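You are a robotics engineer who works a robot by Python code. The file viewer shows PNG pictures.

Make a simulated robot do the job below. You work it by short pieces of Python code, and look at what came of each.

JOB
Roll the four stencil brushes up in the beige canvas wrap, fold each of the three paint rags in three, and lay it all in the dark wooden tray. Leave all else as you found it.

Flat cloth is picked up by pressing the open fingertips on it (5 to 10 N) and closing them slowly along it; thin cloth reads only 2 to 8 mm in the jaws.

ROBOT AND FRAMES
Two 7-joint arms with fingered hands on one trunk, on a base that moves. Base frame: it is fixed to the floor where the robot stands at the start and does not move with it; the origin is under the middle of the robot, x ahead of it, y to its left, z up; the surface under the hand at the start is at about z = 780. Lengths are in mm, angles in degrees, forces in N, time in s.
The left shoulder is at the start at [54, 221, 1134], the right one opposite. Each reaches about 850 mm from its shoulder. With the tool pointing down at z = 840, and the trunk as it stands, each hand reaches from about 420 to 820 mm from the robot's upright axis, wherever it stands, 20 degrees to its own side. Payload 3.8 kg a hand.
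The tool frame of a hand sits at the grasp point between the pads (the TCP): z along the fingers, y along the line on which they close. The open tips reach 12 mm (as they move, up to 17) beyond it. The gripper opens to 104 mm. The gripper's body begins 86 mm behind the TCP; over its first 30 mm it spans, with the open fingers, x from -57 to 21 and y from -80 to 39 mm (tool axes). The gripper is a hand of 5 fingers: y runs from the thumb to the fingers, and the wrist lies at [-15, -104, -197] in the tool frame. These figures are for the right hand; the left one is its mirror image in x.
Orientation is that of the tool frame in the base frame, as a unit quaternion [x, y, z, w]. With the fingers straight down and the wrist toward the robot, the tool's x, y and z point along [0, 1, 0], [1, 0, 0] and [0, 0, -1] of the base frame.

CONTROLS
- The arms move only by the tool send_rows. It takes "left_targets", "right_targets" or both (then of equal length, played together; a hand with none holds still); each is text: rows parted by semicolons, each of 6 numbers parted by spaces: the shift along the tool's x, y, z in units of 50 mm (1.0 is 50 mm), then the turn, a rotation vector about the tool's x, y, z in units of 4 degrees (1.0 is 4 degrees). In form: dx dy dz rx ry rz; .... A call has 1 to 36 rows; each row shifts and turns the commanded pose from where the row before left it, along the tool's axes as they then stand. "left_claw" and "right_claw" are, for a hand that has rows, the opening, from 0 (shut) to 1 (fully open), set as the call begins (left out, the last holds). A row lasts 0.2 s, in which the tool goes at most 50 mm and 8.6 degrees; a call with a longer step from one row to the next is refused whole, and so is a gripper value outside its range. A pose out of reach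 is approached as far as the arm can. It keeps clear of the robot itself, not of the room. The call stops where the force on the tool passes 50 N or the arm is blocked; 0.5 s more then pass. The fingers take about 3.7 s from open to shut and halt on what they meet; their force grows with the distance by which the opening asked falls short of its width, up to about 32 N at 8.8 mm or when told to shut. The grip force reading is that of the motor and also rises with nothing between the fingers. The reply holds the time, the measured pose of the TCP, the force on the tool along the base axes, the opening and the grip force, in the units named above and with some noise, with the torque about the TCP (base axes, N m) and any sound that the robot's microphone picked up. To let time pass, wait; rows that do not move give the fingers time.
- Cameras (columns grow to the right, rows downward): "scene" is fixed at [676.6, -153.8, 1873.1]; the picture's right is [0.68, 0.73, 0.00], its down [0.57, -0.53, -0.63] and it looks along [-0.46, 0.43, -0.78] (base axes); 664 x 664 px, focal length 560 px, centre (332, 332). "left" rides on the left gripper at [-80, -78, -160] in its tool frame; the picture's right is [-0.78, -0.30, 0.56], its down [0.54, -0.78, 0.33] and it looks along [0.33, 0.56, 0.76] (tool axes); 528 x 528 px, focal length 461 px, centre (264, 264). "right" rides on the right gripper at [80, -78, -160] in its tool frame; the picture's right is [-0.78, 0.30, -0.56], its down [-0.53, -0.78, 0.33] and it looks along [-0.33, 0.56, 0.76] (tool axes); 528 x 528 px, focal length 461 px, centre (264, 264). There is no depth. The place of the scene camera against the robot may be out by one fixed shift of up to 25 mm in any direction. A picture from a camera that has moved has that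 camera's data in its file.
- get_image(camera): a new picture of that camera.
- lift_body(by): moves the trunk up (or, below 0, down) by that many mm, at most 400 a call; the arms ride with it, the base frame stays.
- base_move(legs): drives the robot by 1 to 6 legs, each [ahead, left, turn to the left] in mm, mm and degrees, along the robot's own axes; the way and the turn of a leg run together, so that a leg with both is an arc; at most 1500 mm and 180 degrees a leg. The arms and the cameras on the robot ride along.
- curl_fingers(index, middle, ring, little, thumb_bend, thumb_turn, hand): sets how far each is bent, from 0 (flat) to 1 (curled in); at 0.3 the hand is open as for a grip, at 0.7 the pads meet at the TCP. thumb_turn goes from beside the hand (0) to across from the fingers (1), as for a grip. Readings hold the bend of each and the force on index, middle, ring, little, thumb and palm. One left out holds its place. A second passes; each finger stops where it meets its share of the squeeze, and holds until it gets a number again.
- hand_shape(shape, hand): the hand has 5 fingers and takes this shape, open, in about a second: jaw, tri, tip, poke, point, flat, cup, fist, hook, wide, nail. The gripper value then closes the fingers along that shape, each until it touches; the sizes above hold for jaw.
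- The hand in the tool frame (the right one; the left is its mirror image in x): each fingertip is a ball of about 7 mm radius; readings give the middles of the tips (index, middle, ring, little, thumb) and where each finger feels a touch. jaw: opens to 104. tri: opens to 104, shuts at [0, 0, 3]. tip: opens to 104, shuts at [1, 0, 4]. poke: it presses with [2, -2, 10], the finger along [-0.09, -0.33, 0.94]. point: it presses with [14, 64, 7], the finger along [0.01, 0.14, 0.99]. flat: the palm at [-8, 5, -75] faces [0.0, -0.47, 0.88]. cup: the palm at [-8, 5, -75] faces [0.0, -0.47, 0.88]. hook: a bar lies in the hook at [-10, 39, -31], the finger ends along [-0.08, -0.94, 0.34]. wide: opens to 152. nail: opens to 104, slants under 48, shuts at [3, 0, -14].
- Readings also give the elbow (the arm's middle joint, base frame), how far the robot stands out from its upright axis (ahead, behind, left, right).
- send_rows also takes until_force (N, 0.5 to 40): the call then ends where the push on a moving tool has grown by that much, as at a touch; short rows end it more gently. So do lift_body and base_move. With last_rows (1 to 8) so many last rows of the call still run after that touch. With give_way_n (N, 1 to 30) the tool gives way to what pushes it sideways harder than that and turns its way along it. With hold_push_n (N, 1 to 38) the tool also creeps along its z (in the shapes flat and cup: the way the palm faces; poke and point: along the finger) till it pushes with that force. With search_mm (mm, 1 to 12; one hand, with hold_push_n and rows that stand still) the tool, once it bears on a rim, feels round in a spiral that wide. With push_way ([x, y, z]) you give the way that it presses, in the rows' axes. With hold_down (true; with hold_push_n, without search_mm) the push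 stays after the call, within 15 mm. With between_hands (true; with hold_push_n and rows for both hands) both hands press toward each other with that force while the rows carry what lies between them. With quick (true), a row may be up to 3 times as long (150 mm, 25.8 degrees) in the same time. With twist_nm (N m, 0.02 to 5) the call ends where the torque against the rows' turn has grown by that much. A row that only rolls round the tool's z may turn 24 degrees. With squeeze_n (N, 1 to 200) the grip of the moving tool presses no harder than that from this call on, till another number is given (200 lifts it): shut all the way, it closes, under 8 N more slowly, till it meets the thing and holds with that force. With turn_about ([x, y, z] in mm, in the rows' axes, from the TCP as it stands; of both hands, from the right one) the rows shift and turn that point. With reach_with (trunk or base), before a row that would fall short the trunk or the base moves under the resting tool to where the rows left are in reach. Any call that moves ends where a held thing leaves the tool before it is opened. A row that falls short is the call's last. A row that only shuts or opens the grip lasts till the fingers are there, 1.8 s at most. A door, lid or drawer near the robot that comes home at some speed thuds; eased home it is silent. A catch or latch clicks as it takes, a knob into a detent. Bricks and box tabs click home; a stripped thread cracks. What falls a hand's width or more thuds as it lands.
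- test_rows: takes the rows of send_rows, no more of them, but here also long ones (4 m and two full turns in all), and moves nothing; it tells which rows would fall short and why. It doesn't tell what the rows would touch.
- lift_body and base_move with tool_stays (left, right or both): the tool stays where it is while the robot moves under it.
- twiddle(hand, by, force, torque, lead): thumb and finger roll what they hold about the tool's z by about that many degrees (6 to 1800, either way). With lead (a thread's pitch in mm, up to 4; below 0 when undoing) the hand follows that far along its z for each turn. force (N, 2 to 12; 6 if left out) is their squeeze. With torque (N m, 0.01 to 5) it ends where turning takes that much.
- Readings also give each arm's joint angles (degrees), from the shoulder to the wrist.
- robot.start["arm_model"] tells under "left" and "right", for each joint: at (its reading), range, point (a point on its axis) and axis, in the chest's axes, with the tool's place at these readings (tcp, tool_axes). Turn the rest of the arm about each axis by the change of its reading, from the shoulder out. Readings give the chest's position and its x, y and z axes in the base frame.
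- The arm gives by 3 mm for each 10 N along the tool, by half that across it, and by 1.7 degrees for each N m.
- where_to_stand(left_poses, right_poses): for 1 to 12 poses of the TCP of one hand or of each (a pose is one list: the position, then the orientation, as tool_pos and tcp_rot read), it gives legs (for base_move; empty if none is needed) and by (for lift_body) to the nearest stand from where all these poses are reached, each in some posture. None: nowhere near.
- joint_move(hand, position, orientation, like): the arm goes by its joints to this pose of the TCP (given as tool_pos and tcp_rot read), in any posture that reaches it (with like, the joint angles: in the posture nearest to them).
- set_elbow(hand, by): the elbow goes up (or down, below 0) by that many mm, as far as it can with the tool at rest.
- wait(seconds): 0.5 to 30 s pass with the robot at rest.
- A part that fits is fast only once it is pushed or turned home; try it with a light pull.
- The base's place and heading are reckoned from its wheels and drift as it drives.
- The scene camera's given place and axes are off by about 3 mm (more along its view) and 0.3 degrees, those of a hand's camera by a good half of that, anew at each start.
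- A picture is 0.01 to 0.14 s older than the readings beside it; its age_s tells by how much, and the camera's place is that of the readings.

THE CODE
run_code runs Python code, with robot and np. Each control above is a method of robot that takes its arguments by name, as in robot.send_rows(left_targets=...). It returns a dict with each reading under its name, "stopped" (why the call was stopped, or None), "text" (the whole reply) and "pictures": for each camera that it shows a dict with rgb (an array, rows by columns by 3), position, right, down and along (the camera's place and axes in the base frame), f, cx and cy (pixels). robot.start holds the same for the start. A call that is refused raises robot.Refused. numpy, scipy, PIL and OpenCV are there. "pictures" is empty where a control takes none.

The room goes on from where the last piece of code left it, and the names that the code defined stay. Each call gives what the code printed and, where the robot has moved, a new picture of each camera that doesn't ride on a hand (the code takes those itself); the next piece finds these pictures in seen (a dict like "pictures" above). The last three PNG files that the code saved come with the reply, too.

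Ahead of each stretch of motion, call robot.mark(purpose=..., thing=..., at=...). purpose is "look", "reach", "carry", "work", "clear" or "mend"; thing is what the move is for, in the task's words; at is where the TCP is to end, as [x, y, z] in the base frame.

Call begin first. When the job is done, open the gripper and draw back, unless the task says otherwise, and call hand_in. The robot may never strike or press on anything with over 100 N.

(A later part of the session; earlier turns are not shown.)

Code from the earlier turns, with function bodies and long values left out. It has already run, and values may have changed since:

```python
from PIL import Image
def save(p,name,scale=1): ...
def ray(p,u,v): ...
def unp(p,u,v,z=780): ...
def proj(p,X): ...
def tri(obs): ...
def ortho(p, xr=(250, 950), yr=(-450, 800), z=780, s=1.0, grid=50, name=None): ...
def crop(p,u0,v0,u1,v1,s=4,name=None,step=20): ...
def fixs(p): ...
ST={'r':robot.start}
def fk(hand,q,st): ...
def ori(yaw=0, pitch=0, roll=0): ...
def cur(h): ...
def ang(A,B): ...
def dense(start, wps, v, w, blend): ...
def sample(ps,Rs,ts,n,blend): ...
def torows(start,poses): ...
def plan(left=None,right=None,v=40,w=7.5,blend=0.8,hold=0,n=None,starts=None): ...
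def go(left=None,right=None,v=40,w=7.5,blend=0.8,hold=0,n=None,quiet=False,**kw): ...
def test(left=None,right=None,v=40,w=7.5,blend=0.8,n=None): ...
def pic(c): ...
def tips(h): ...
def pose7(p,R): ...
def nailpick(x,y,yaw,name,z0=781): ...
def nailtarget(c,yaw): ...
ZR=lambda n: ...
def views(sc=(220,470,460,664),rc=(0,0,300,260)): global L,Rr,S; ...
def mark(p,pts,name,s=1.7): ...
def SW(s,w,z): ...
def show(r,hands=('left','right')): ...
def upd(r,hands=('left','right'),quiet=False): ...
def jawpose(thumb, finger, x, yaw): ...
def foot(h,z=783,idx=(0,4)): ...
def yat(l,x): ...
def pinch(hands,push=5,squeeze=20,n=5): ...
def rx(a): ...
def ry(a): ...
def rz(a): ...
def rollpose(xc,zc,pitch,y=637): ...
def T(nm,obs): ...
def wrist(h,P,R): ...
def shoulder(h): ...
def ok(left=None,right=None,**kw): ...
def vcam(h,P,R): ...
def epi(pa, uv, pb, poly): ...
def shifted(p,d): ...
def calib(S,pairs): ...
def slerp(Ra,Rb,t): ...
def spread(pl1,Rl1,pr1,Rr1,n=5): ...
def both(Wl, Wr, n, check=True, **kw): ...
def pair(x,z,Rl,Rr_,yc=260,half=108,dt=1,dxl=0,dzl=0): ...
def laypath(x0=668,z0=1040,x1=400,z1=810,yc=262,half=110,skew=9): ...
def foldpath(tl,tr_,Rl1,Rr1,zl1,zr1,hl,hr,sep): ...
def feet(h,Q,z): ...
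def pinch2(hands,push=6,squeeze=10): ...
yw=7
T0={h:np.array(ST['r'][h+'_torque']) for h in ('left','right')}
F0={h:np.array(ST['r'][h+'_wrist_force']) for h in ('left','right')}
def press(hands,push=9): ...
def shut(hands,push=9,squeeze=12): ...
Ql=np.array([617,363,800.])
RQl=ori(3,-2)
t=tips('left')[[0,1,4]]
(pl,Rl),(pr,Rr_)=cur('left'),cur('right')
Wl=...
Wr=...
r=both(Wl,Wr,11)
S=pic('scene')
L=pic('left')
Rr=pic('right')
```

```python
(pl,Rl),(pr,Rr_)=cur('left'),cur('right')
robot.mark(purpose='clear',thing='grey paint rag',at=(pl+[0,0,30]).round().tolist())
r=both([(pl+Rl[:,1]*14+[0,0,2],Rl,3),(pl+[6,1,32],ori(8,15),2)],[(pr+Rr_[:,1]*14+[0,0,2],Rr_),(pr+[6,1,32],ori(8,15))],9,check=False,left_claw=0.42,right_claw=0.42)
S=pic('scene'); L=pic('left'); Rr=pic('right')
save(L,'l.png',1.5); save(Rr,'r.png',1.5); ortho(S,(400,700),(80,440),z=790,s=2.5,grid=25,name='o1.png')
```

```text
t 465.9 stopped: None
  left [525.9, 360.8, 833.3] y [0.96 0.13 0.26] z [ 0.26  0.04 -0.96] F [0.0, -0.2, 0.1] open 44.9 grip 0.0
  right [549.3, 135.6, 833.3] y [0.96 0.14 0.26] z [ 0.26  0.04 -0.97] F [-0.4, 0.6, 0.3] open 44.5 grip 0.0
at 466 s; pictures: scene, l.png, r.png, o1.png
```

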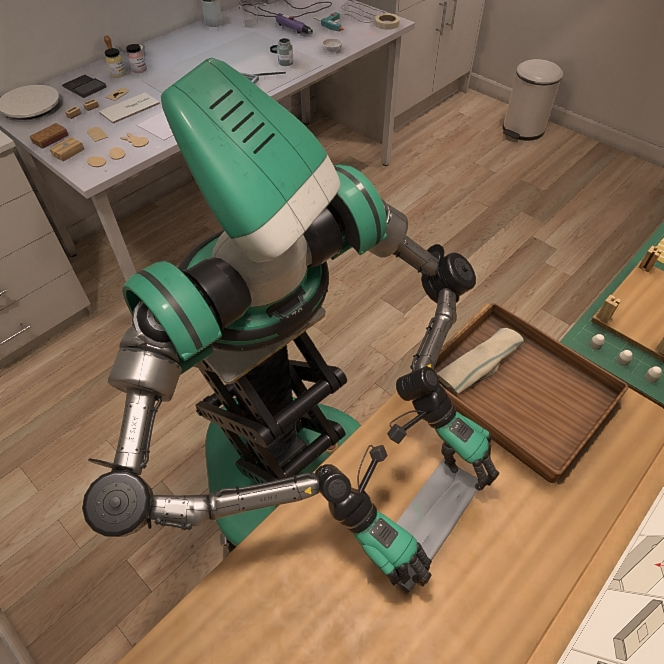

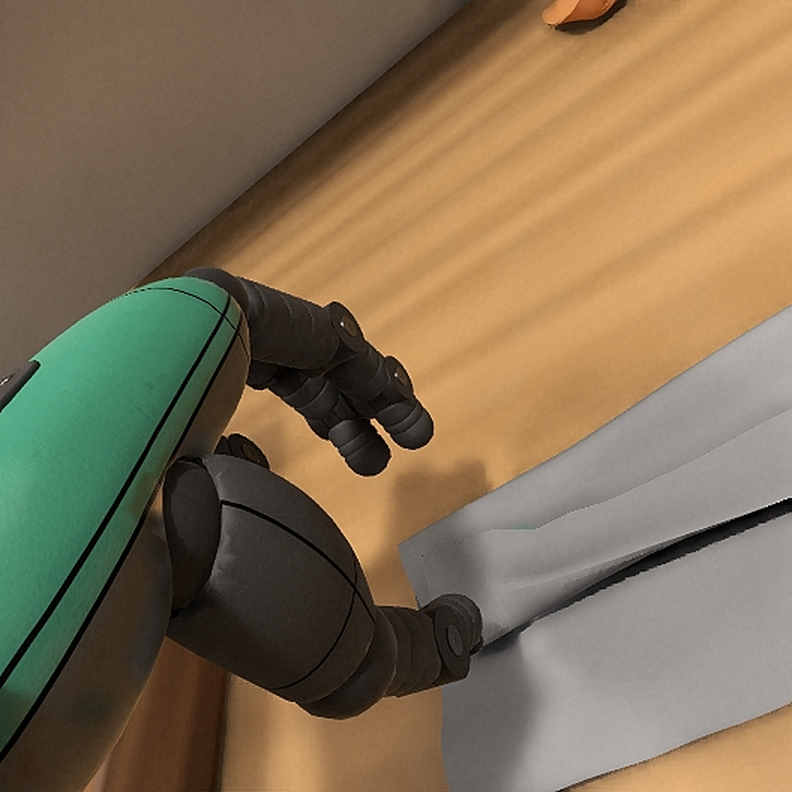

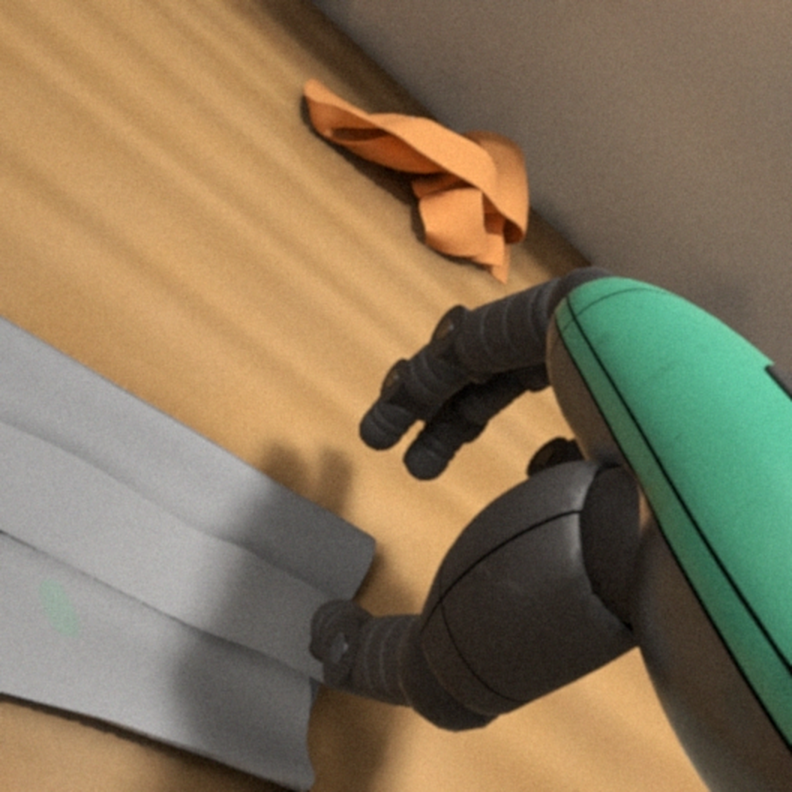

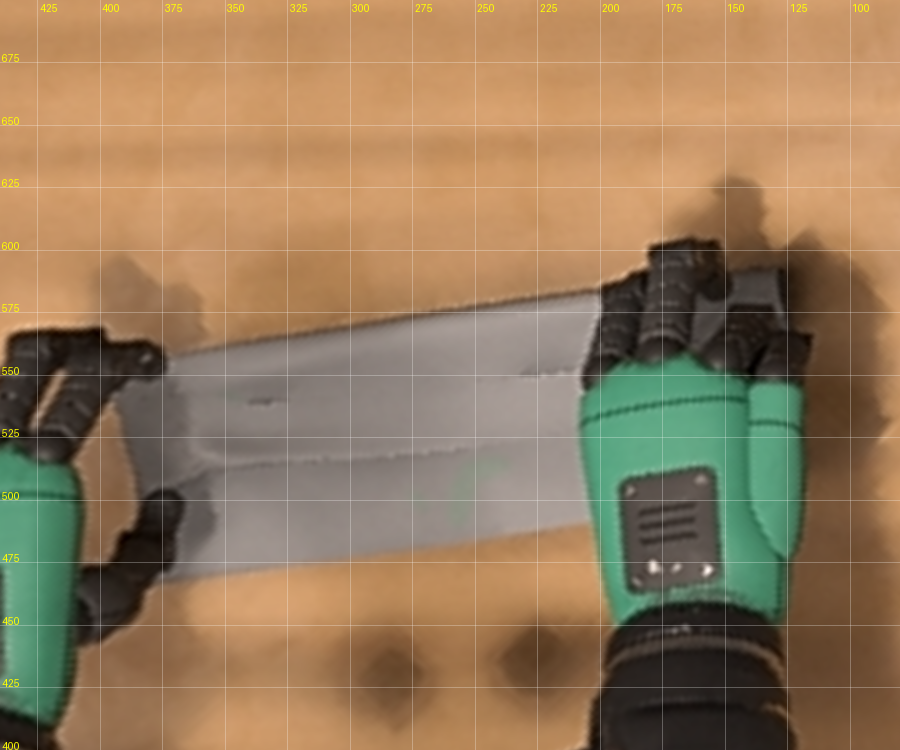

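```python
a=ortho(L,(440,580),(290,410),z=792,s=5,grid=10); b=ortho(Rr,(470,610),(80,200),z=788,s=5,grid=10)
im=Image.new('RGB',(a.width*2,a.height)); im.paste(a,(0,0)); im.paste(b,(a.width,0)); im.save('o2.png')
```

```text
at 466 s; pictures: o2.png
```

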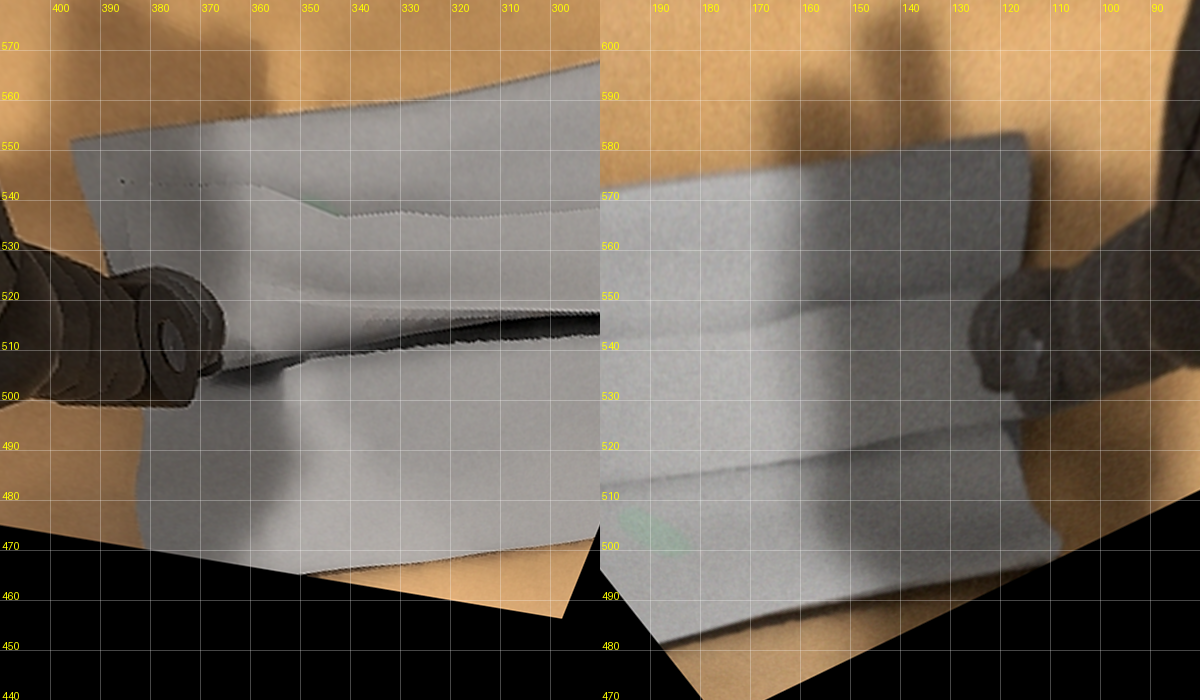

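```python
Ql=np.array([471.5,354,803.]); Qr=np.array([499,137,799.5]); RQl=ori(7,3); RQr=ori(9,3)
robot.mark(purpose='reach',thing='grey paint rag',at=Ql.tolist())
r=both([(Ql+[4,0,20],RQl,4),(Ql+[0,0,6],RQl,2)],[(Qr+[4,0,20],RQr),(Qr+[0,0,6],RQr)],6,left_claw=0.2,right_claw=0.2)
for h in ('left','right'): T0[h]=np.array(r[h+'_torque']); F0[h]=np.array(r[h+'_wrist_force'])
r=both([(Ql,RQl)],[(Qr,RQr)],1,check=False)
r=press(['left','right'],6)
r=shut(['left','right'],6)
L=pic('left'); Rr=pic('right')
crop(L,180,230,430,480,3.6,'l.png',0); crop(Rr,100,230,350,480,3.6,'r.png',0)
```

```text
t 467.5 stopped: None
  left [471.1, 353.9, 810.1] y [0.99 0.12 0.05] z [ 0.05  0.   -1.  ] F [-0.1, 0.1, 0.5] open 19.7 grip 0.1
  right [499.2, 137.1, 805.4] y [0.99 0.15 0.06] z [ 0.05  0.01 -1.  ] F [-0.2, 0.4, 0.3] open 21.4 grip 0.0
t 468.3 stopped: None
  left [471.1, 354.0, 802.2] y [0.99 0.12 0.05] z [ 0.05  0.   -1.  ] F [-0.1, -0.3, 0.4] open 20.5 grip 0.0
  right [499.0, 135.9, 799.8] y [0.99 0.16 0.05] z [ 0.05  0.   -1.  ] F [0.0, 0.6, 0.1] open 21.4 grip 0.1
left [471.4 353.6 796.8] F [-0.5  0.4  6.4] T [0.04 0.09 0.02] centre of pressure along y: -12.4 mm tips z [793.8 793.2 792.6]
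right [498.9 136.8 794.7] F [ 0.  -0.4  6.3] T [-0.03  0.13  0.  ] centre of pressure along y: -21.0 mm tips z [791.7 791.5 790.1]
t 472.8 stopped: None
  left [471.3, 353.6, 796.4] y [0.99 0.12 0.05] z [ 0.05  0.   -1.  ] F [-1.06, -0.77, 4.65] open 0.0 grip 12.3
  right [498.7, 137.6, 794.8] y [0.99 0.16 0.05] z [ 0.05  0.   -1.  ] F [-1.16, 1.19, 5.5] open 0.0 grip 11.5
left [[-8.1, -0.4, 2.4], [8.2, 1.3, 3.1], [0.7, -5.1, 3.0]] [0.0, 0.0, 0.0, 0.1, 0.1, 0.0]
right [[9.4, 2.2, 4.0], [-8.4, 4.3, 4.6], [0.3, -8.2, 4.9]] [0.0, 0.0, 0.1, 0.0, 1.3, 0.0]
at 473 s; pictures: scene, l.png, r.png
```

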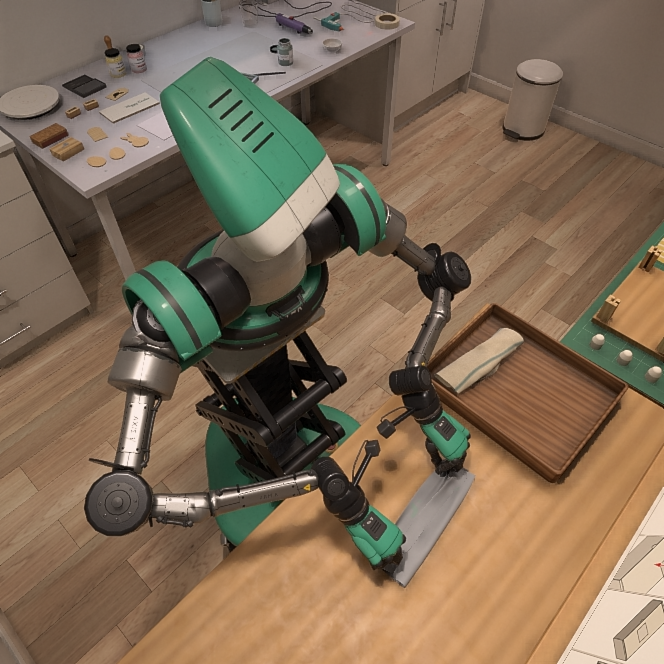

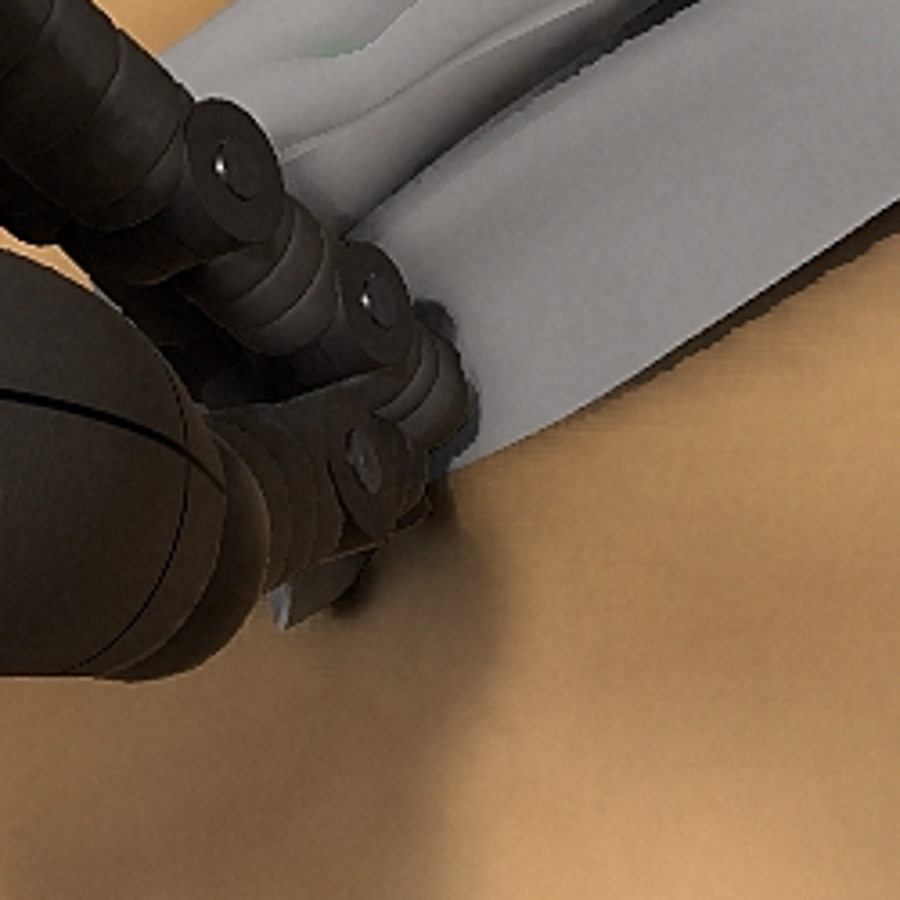

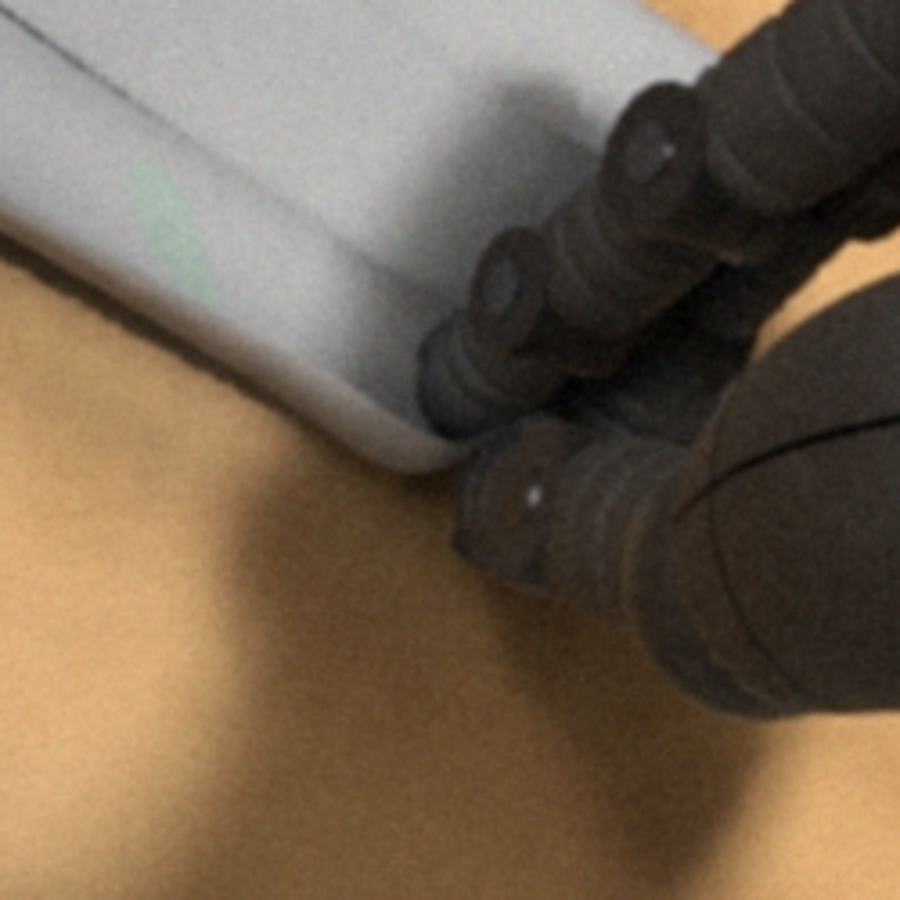

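```python
(pl,Rl),(pr,Rr_)=cur('left'),cur('right')
robot.mark(purpose='carry',thing='grey paint rag',at=[545,146,868])
r=both([(pl+[0,0,12],Rl),(pl+[-2,-3,32],ori(5,8)),(pl+[0,-6,38],ori(5,10))],[(pr+[2,0,15],Rr_),(pr+[18,4,48],ori(9,3)),(np.array([545,146,868.]),ori(9,3))],7,left_claw=0.4)
print([r['right_fingertips'][i] for i in (0,1,4)])
S=pic('scene'); L=pic('left'); Rr=pic('right')
save(L,'l.png',1.6); save(Rr,'r.png',1.5); crop(S,360,440,520,620,5,'c1.png',0)
```

```text
t 474.6 stopped: None
  left [472.0, 348.3, 830.9] y [0.98 0.08 0.17] z [ 0.17  0.02 -0.99] F [-0.3, 0.1, 0.2] open 41.4 grip 0.2
  right [545.4, 145.5, 865.2] y [0.99 0.15 0.05] z [ 0.05  0.01 -1.  ] F [-0.4, 0.2, 0.0] open 0.0 grip 12.1
[[9.4, 2.2, 4.0], [-8.4, 4.3, 4.6], [0.6, -7.1, 4.5]]
at 475 s; pictures: scene, l.png, r.png, c1.png
```

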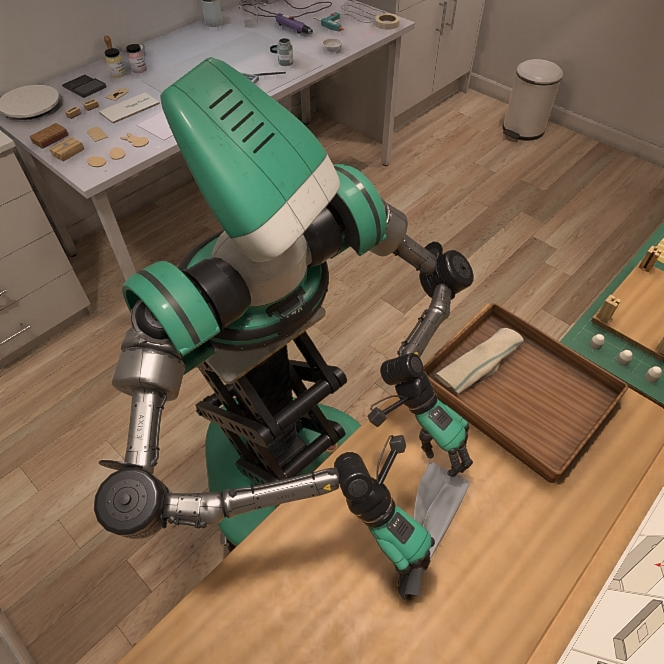

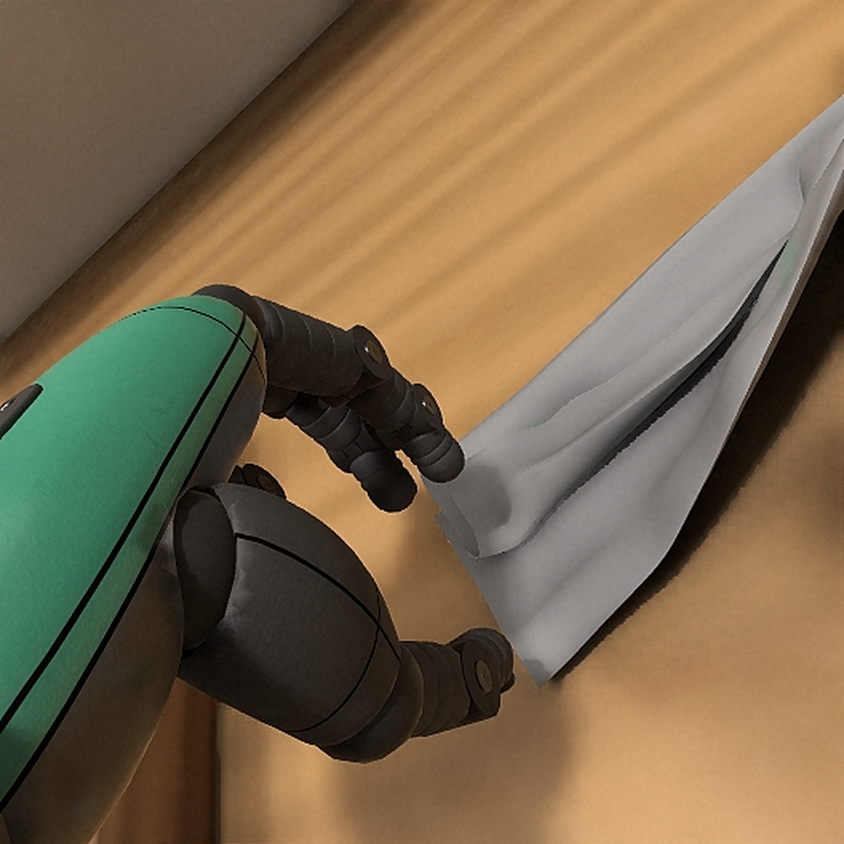

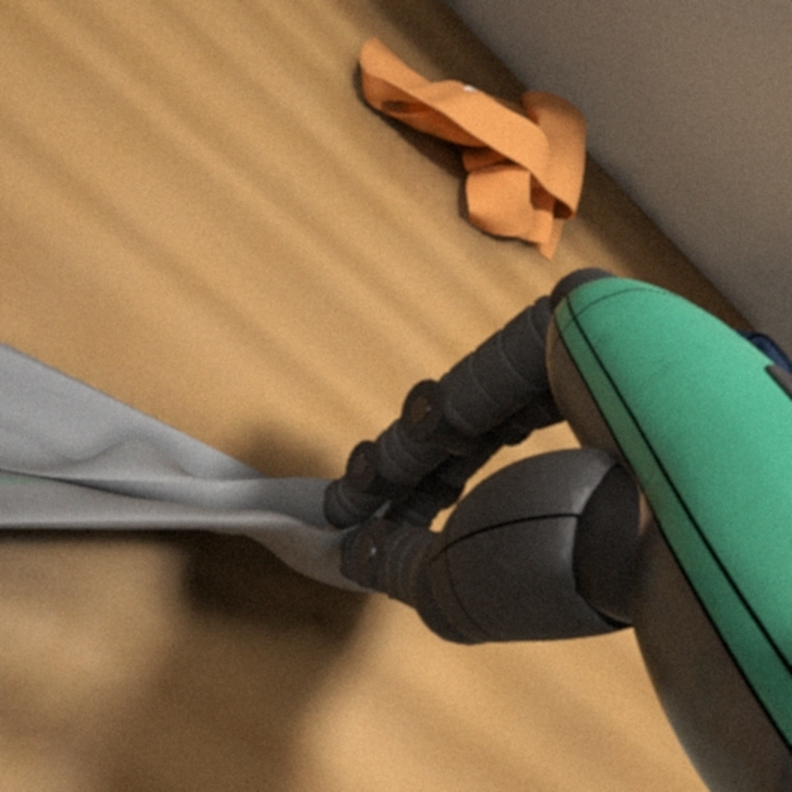

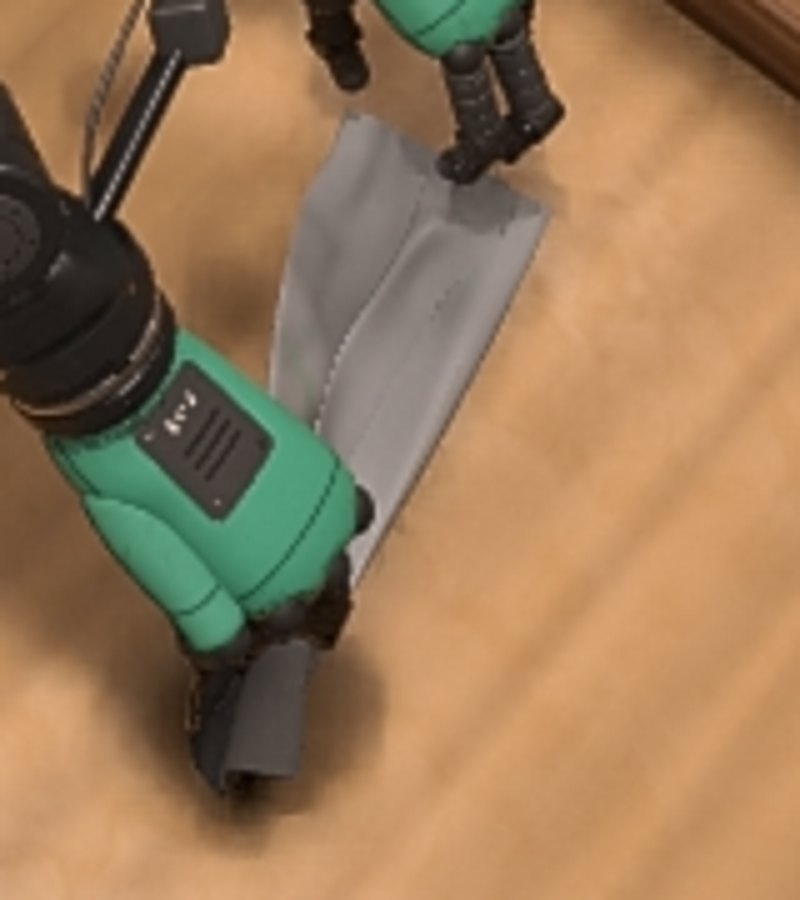

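```python
S3=shifted(S,[-4,-3,0])
T('end',[(L,543/1.6,686/1.6),(S3,430.8,462.6)]); T('kink',[(L,672/1.6,545/1.6),(S3,420.6,480.6)])
poly=[(430.8,462.6),(426,470),(420.6,480.6),(417,495),(414.5,512),(414,520)]
for uv in [(580,655),(620,608),(650,573),(700,480),(740,410)]: print(epi(L,np.array(uv)/1.6,S3,poly))
print('shadow',[unp(L,u/1.6,v/1.6,787).round().tolist() for u,v in [(560,683),(620,630),(680,572)]])
ortho(L,(440,580),(240,380),z=792,s=6,grid=10,name='o1.png')
```

```text
end [449. 349. 786.] [[-0.9, 0.2], [-0.1, 0.2]]
kink [464. 297. 801.] [[0.6, -0.0], [0.1, -0.0]]
(array([452., 334., 788.]), np.float64(0.1))
(array([457., 317., 795.]), np.float64(0.1))
(array([461., 306., 798.]), np.float64(0.1))
(array([471., 283., 812.]), np.float64(0.1))
(array([479., 267., 819.]), np.float64(0.1))
shadow [[448.0, 343.0, 787.0], [455.0, 322.0, 787.0], [463.0, 301.0, 787.0]]
at 475 s; pictures: o1.png
```

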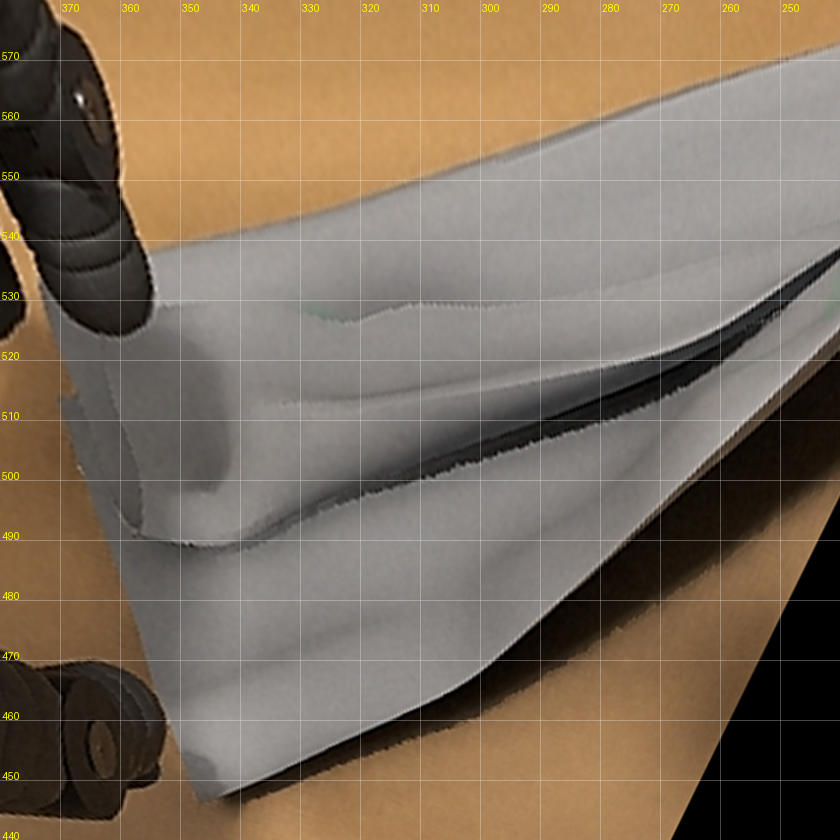

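```python
C=np.array([461.5,305,798.]); RQl=ori(6,30); dh=rz(6)@np.array([1.,0,0])
def tcp_for_thumb(X,R,half): return np.array(X)-R@np.array([0,-half,3.0])
th0=np.r_[(C-16*dh)[:2],794.5]; th1=np.r_[(C+6*dh)[:2],794.5]
Wl=[(tcp_for_thumb(th0+[-2,4,14],RQl,21),RQl,20),(tcp_for_thumb(th0,RQl,21),RQl,8),(tcp_for_thumb(th1,RQl,21),RQl,6)]
print(ok(left=Wl))
robot.mark(purpose='reach',thing='grey paint rag',at=Wl[-1][0].round().tolist())
r=go(left=Wl,left_claw=0.26,w=6)
print(tips('left')[[0,1,4]])
L=pic('left'); crop(L,180,230,430,480,3.6,'l.png',0)
```

```text
(True, 'every row is in reach')
t 477.1 stopped: None
  left [483.9, 306.7, 807.9] y [0.86 0.09 0.5 ] z [ 0.5   0.05 -0.87] F [0.0, -0.1, 0.2] open 27.5 grip 0.0
[[503.4 300.5 814.3]
 [502.7 317.3 815.3]
 [467.3 304.6 793.5]]
at 477 s; pictures: scene, l.png
```

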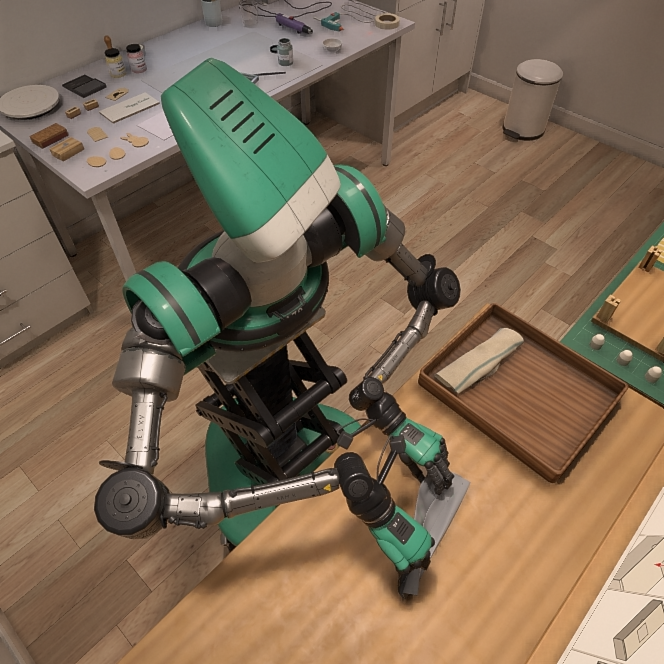

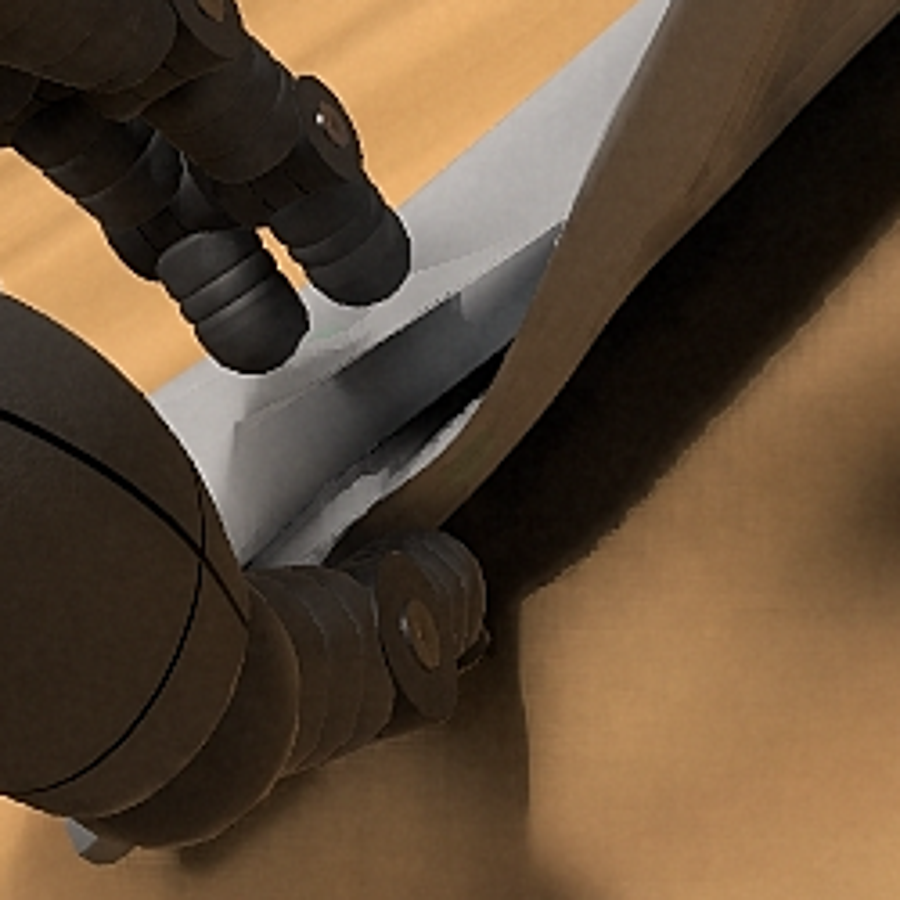

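```python
p,R=cur('left')
P=tcp_for_thumb([470,305,795.5],R,7.5)
r=go(left=[(P,R)],n=5,hold=2,left_claw=0,squeeze_n=12)
print([r['left_fingertips'][i] for i in (0,1,4)])
L=pic('left'); crop(L,180,230,430,480,3.6,'l.png',0)
```

```text
t 479.0 stopped: None
  left [474.7, 305.8, 802.0] y [0.86 0.09 0.5 ] z [ 0.5   0.05 -0.87] F [0.17, -0.22, 0.43] open 0.0 grip 12.0
[[-9.8, 2.9, 3.8], [8.3, 4.1, 6.5], [0.6, -9.4, 5.2]]
at 479 s; pictures: scene, l.png
```

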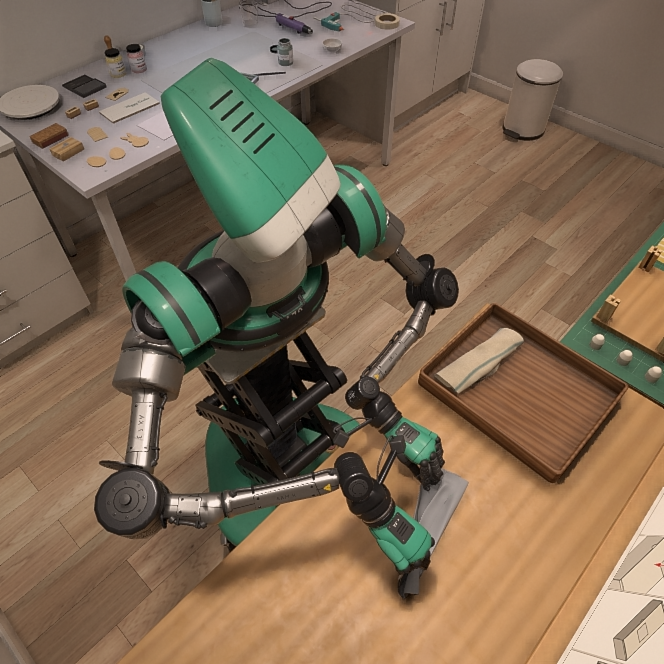

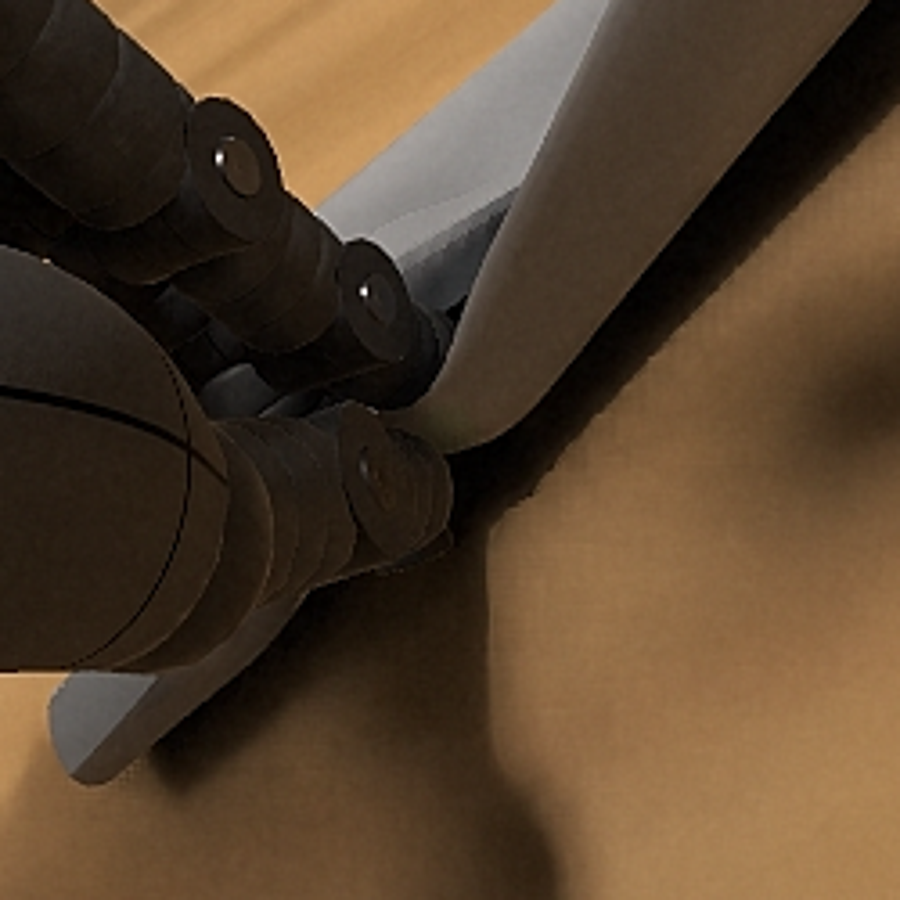

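```python
import inspect
S=pic('scene');L=pic('left');R_=pic('right')
from PIL import Image
Image.fromarray(S['rgb']).resize((996,996),Image.LANCZOS).save('/tmp/s.png')
Image.fromarray(np.hstack([L['rgb'],R_['rgb']])).save('/tmp/h.png')
print(cur('left'),cur('right'))
print(ST['r']['text'])
```

```text
(array([474.7, 305.8, 802. ]), array([[-0.10789484,  0.86126834,  0.49656374],
       [ 0.99416171,  0.09402178,  0.0529377 ],
       [-0.00109424,  0.49937636, -0.86638447]])) (array([545.4, 145.5, 864.9]), array([[-0.15512325,  0.98646723,  0.05309593],
       [ 0.98789405,  0.1548195 ,  0.00981186],
       [ 0.00145879,  0.0539752 , -0.99854121]]))
t: 479.0
left_tool_pos: [474.7, 305.8, 802.0]
left_tcp_rot: [0.645, 0.719, 0.192, 0.173]
left_wrist_force: [0.6, -0.7, 0.9]
left_mean force: [0.17, -0.22, 0.43]
left_torque: [-0.01, 0.06, 0.0]
left_opening: 0.0
left_grasp_force: 12.0
left_shape: tri
left_bend: [0.68, 0.7, 0.95, 0.96, 0.7, 1.0]
left_finger forces: [0.0, 0.0, 0.0, 0.1, 0.1, 0.0]
left_fingertips: [[-9.8, 2.9, 3.8], [8.3, 4.1, 6.5], [25.1, -7.0, -56.2], [35.9, -8.6, -62.2], [0.6, -9.4, 5.2]]
left_joint angles: [42.8, 31.9, -76.3, 117.3, -26.1, -85.8, 84.5]
left_elbow: [197.1, 617.8, 922.8]
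right_tool_pos: [545.4, 145.5, 864.9]
right_tcp_rot: [0.65, 0.76, 0.021, 0.017]
right_wrist_force: [-0.7, 1.0, -0.3]
right_mean force: [-0.46, 0.59, -0.11]
right_torque: [-0.06, -0.04, -0.03]
right_opening: 0.0
right_grasp_force: 12.9
right_shape: tri
right_bend: [0.7, 0.71, 1.0, 1.0, 0.7, 1.0]
right_finger forces: [0.0, 0.0, 0.0, 0.0, 0.0, 0.0]
right_fingertips: [[9.4, 2.2, 4.0], [-8.4, 4.3, 4.6], [-24.4, -3.8, -65.9], [-37.5, -5.8, -71.4], [0.6, -7.1, 4.5]]
right_joint angles: [77.3, 49.0, -78.8, 110.0, 42.1, -65.8, 58.0]
right_elbow: [243.2, -156.1, 1065.1]
left joints allow a turn about the tool's z of: [300.0, -80.0]
trunk travel left (down, up): [-216.0, 240.0]
robot x, y, heading: [-12.0, 269.7, -0.0]
stands out: [600.0, 320.0, 410.0, 490.0]
chest position: [3.8, 267.1, 1142.8]
chest axes: [[0.9884, -0.0015, -0.152], [0.0015, 1.0, 0.0], [0.152, -0.0003, 0.9884]]
at 479 s; pictures: s.png, h.png
```

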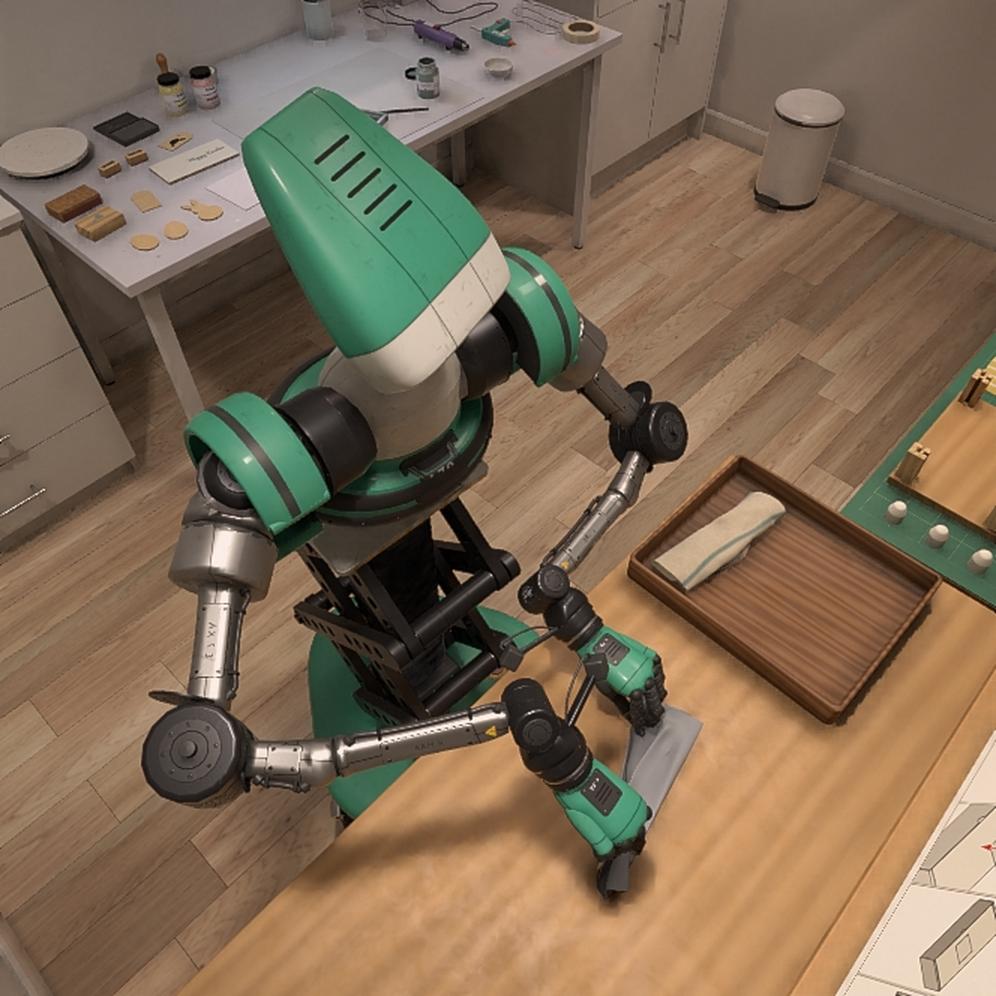

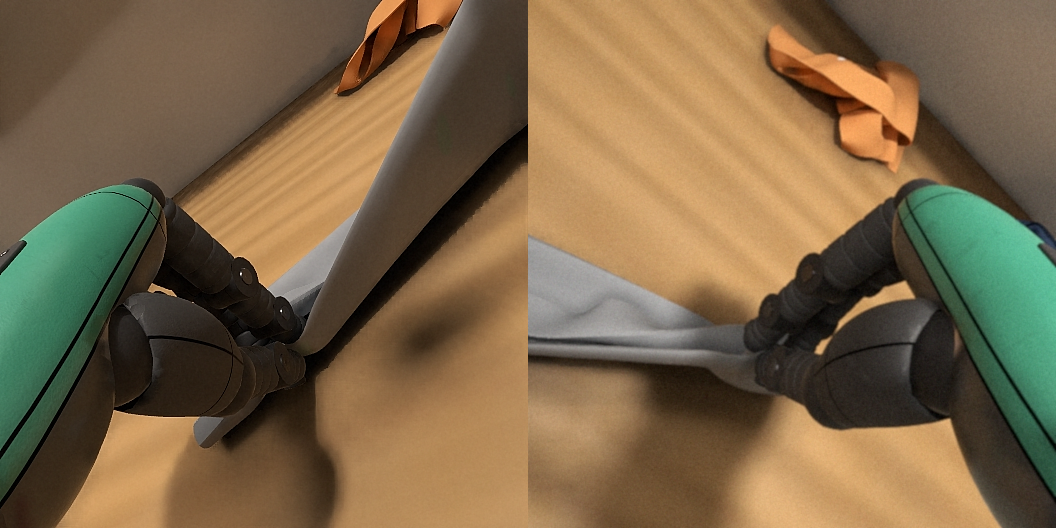

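```python
pl1=np.array([505,352,1035.]); pr1=np.array([522,166,1035.])
Rl1=ori(-14,14); Rr1=ori(18,14)
Wl,Wr=spread(pl1,Rl1,pr1,Rr1,n=5)
def camsep(Wl,Wr):
    return [round(float(np.linalg.norm((a[0]+a[1]@np.array([-80,-78,-160]))-(b[0]+b[1]@np.array([80,-78,-160]))))) for a,b in zip(Wl,Wr)]
print(camsep([cur('left')],[cur('right')]),camsep(Wl,Wr))
for a,b in zip(Wl,Wr): print(a[0].round(),b[0].round(),np.linalg.norm(a[0]-b[0]).round())
both(Wl,Wr,16,check='only')
```

```text
[162] [135, 110, 92, 87, 96]
[481. 315. 849.] [541. 150. 899.] 183.0
[487. 324. 895.] [536. 154. 933.] 181.0
[493. 333. 942.] [531. 158. 967.] 181.0
[499. 343. 988.] [ 527.  162. 1001.] 183.0
[ 505.  352. 1035.] [ 522.  166. 1035.] 187.0
every row is in reach
at 479 s; pictures: scene
```

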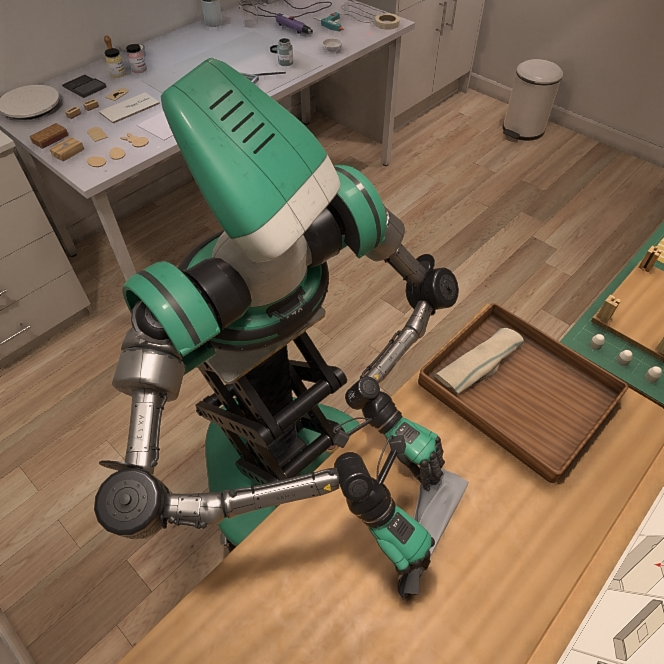

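```python
robot.mark(purpose='carry',thing='grey paint rag',at=[522,166,1035])
r=both(Wl,Wr,16)
def look(tag='a',box=None):
    global S,L,R_
    S=pic('scene');L=pic('left');R_=pic('right')
    im=Image.fromarray(S['rgb'])
    if box is None: im=im.resize((996,996),Image.LANCZOS)
    else:
        im=im.crop(box); k=1000/max(im.size); im=im.resize((int(im.size[0]*k),int(im.size[1]*k)),Image.LANCZOS)
    im.save('/tmp/s.png')
    Image.fromarray(np.hstack([L['rgb'],R_['rgb']])).resize((1584,792),Image.LANCZOS).save('/tmp/h.png')
look(box=(280,330,600,650))
print(r['left_fingertips'],r['right_fingertips'])
```

```text
t 482.9 stopped: None
  left [504.3, 351.9, 1035.0] y [ 0.94 -0.24  0.24] z [ 0.23 -0.06 -0.97] F [0.2, -2.3, 0.0] open 0.0 grip 11.8
  right [522.5, 166.0, 1036.1] y [0.92 0.3  0.24] z [ 0.23  0.07 -0.97] F [-0.6, 2.5, 0.1] open 0.0 grip 12.2
[[-7.9, 2.7, 4.4], [11.9, 1.3, 3.1], [25.4, -3.8, -66.3], [37.2, -6.7, -71.2], [0.6, -9.4, 5.2]] [[9.4, 2.2, 4.0], [-8.4, 4.3, 4.6], [-24.4, -3.8, -65.9], [-37.5, -5.8, -71.4], [0.6, -7.1, 4.5]]
at 484 s; pictures: scene, s.png, h.png
```

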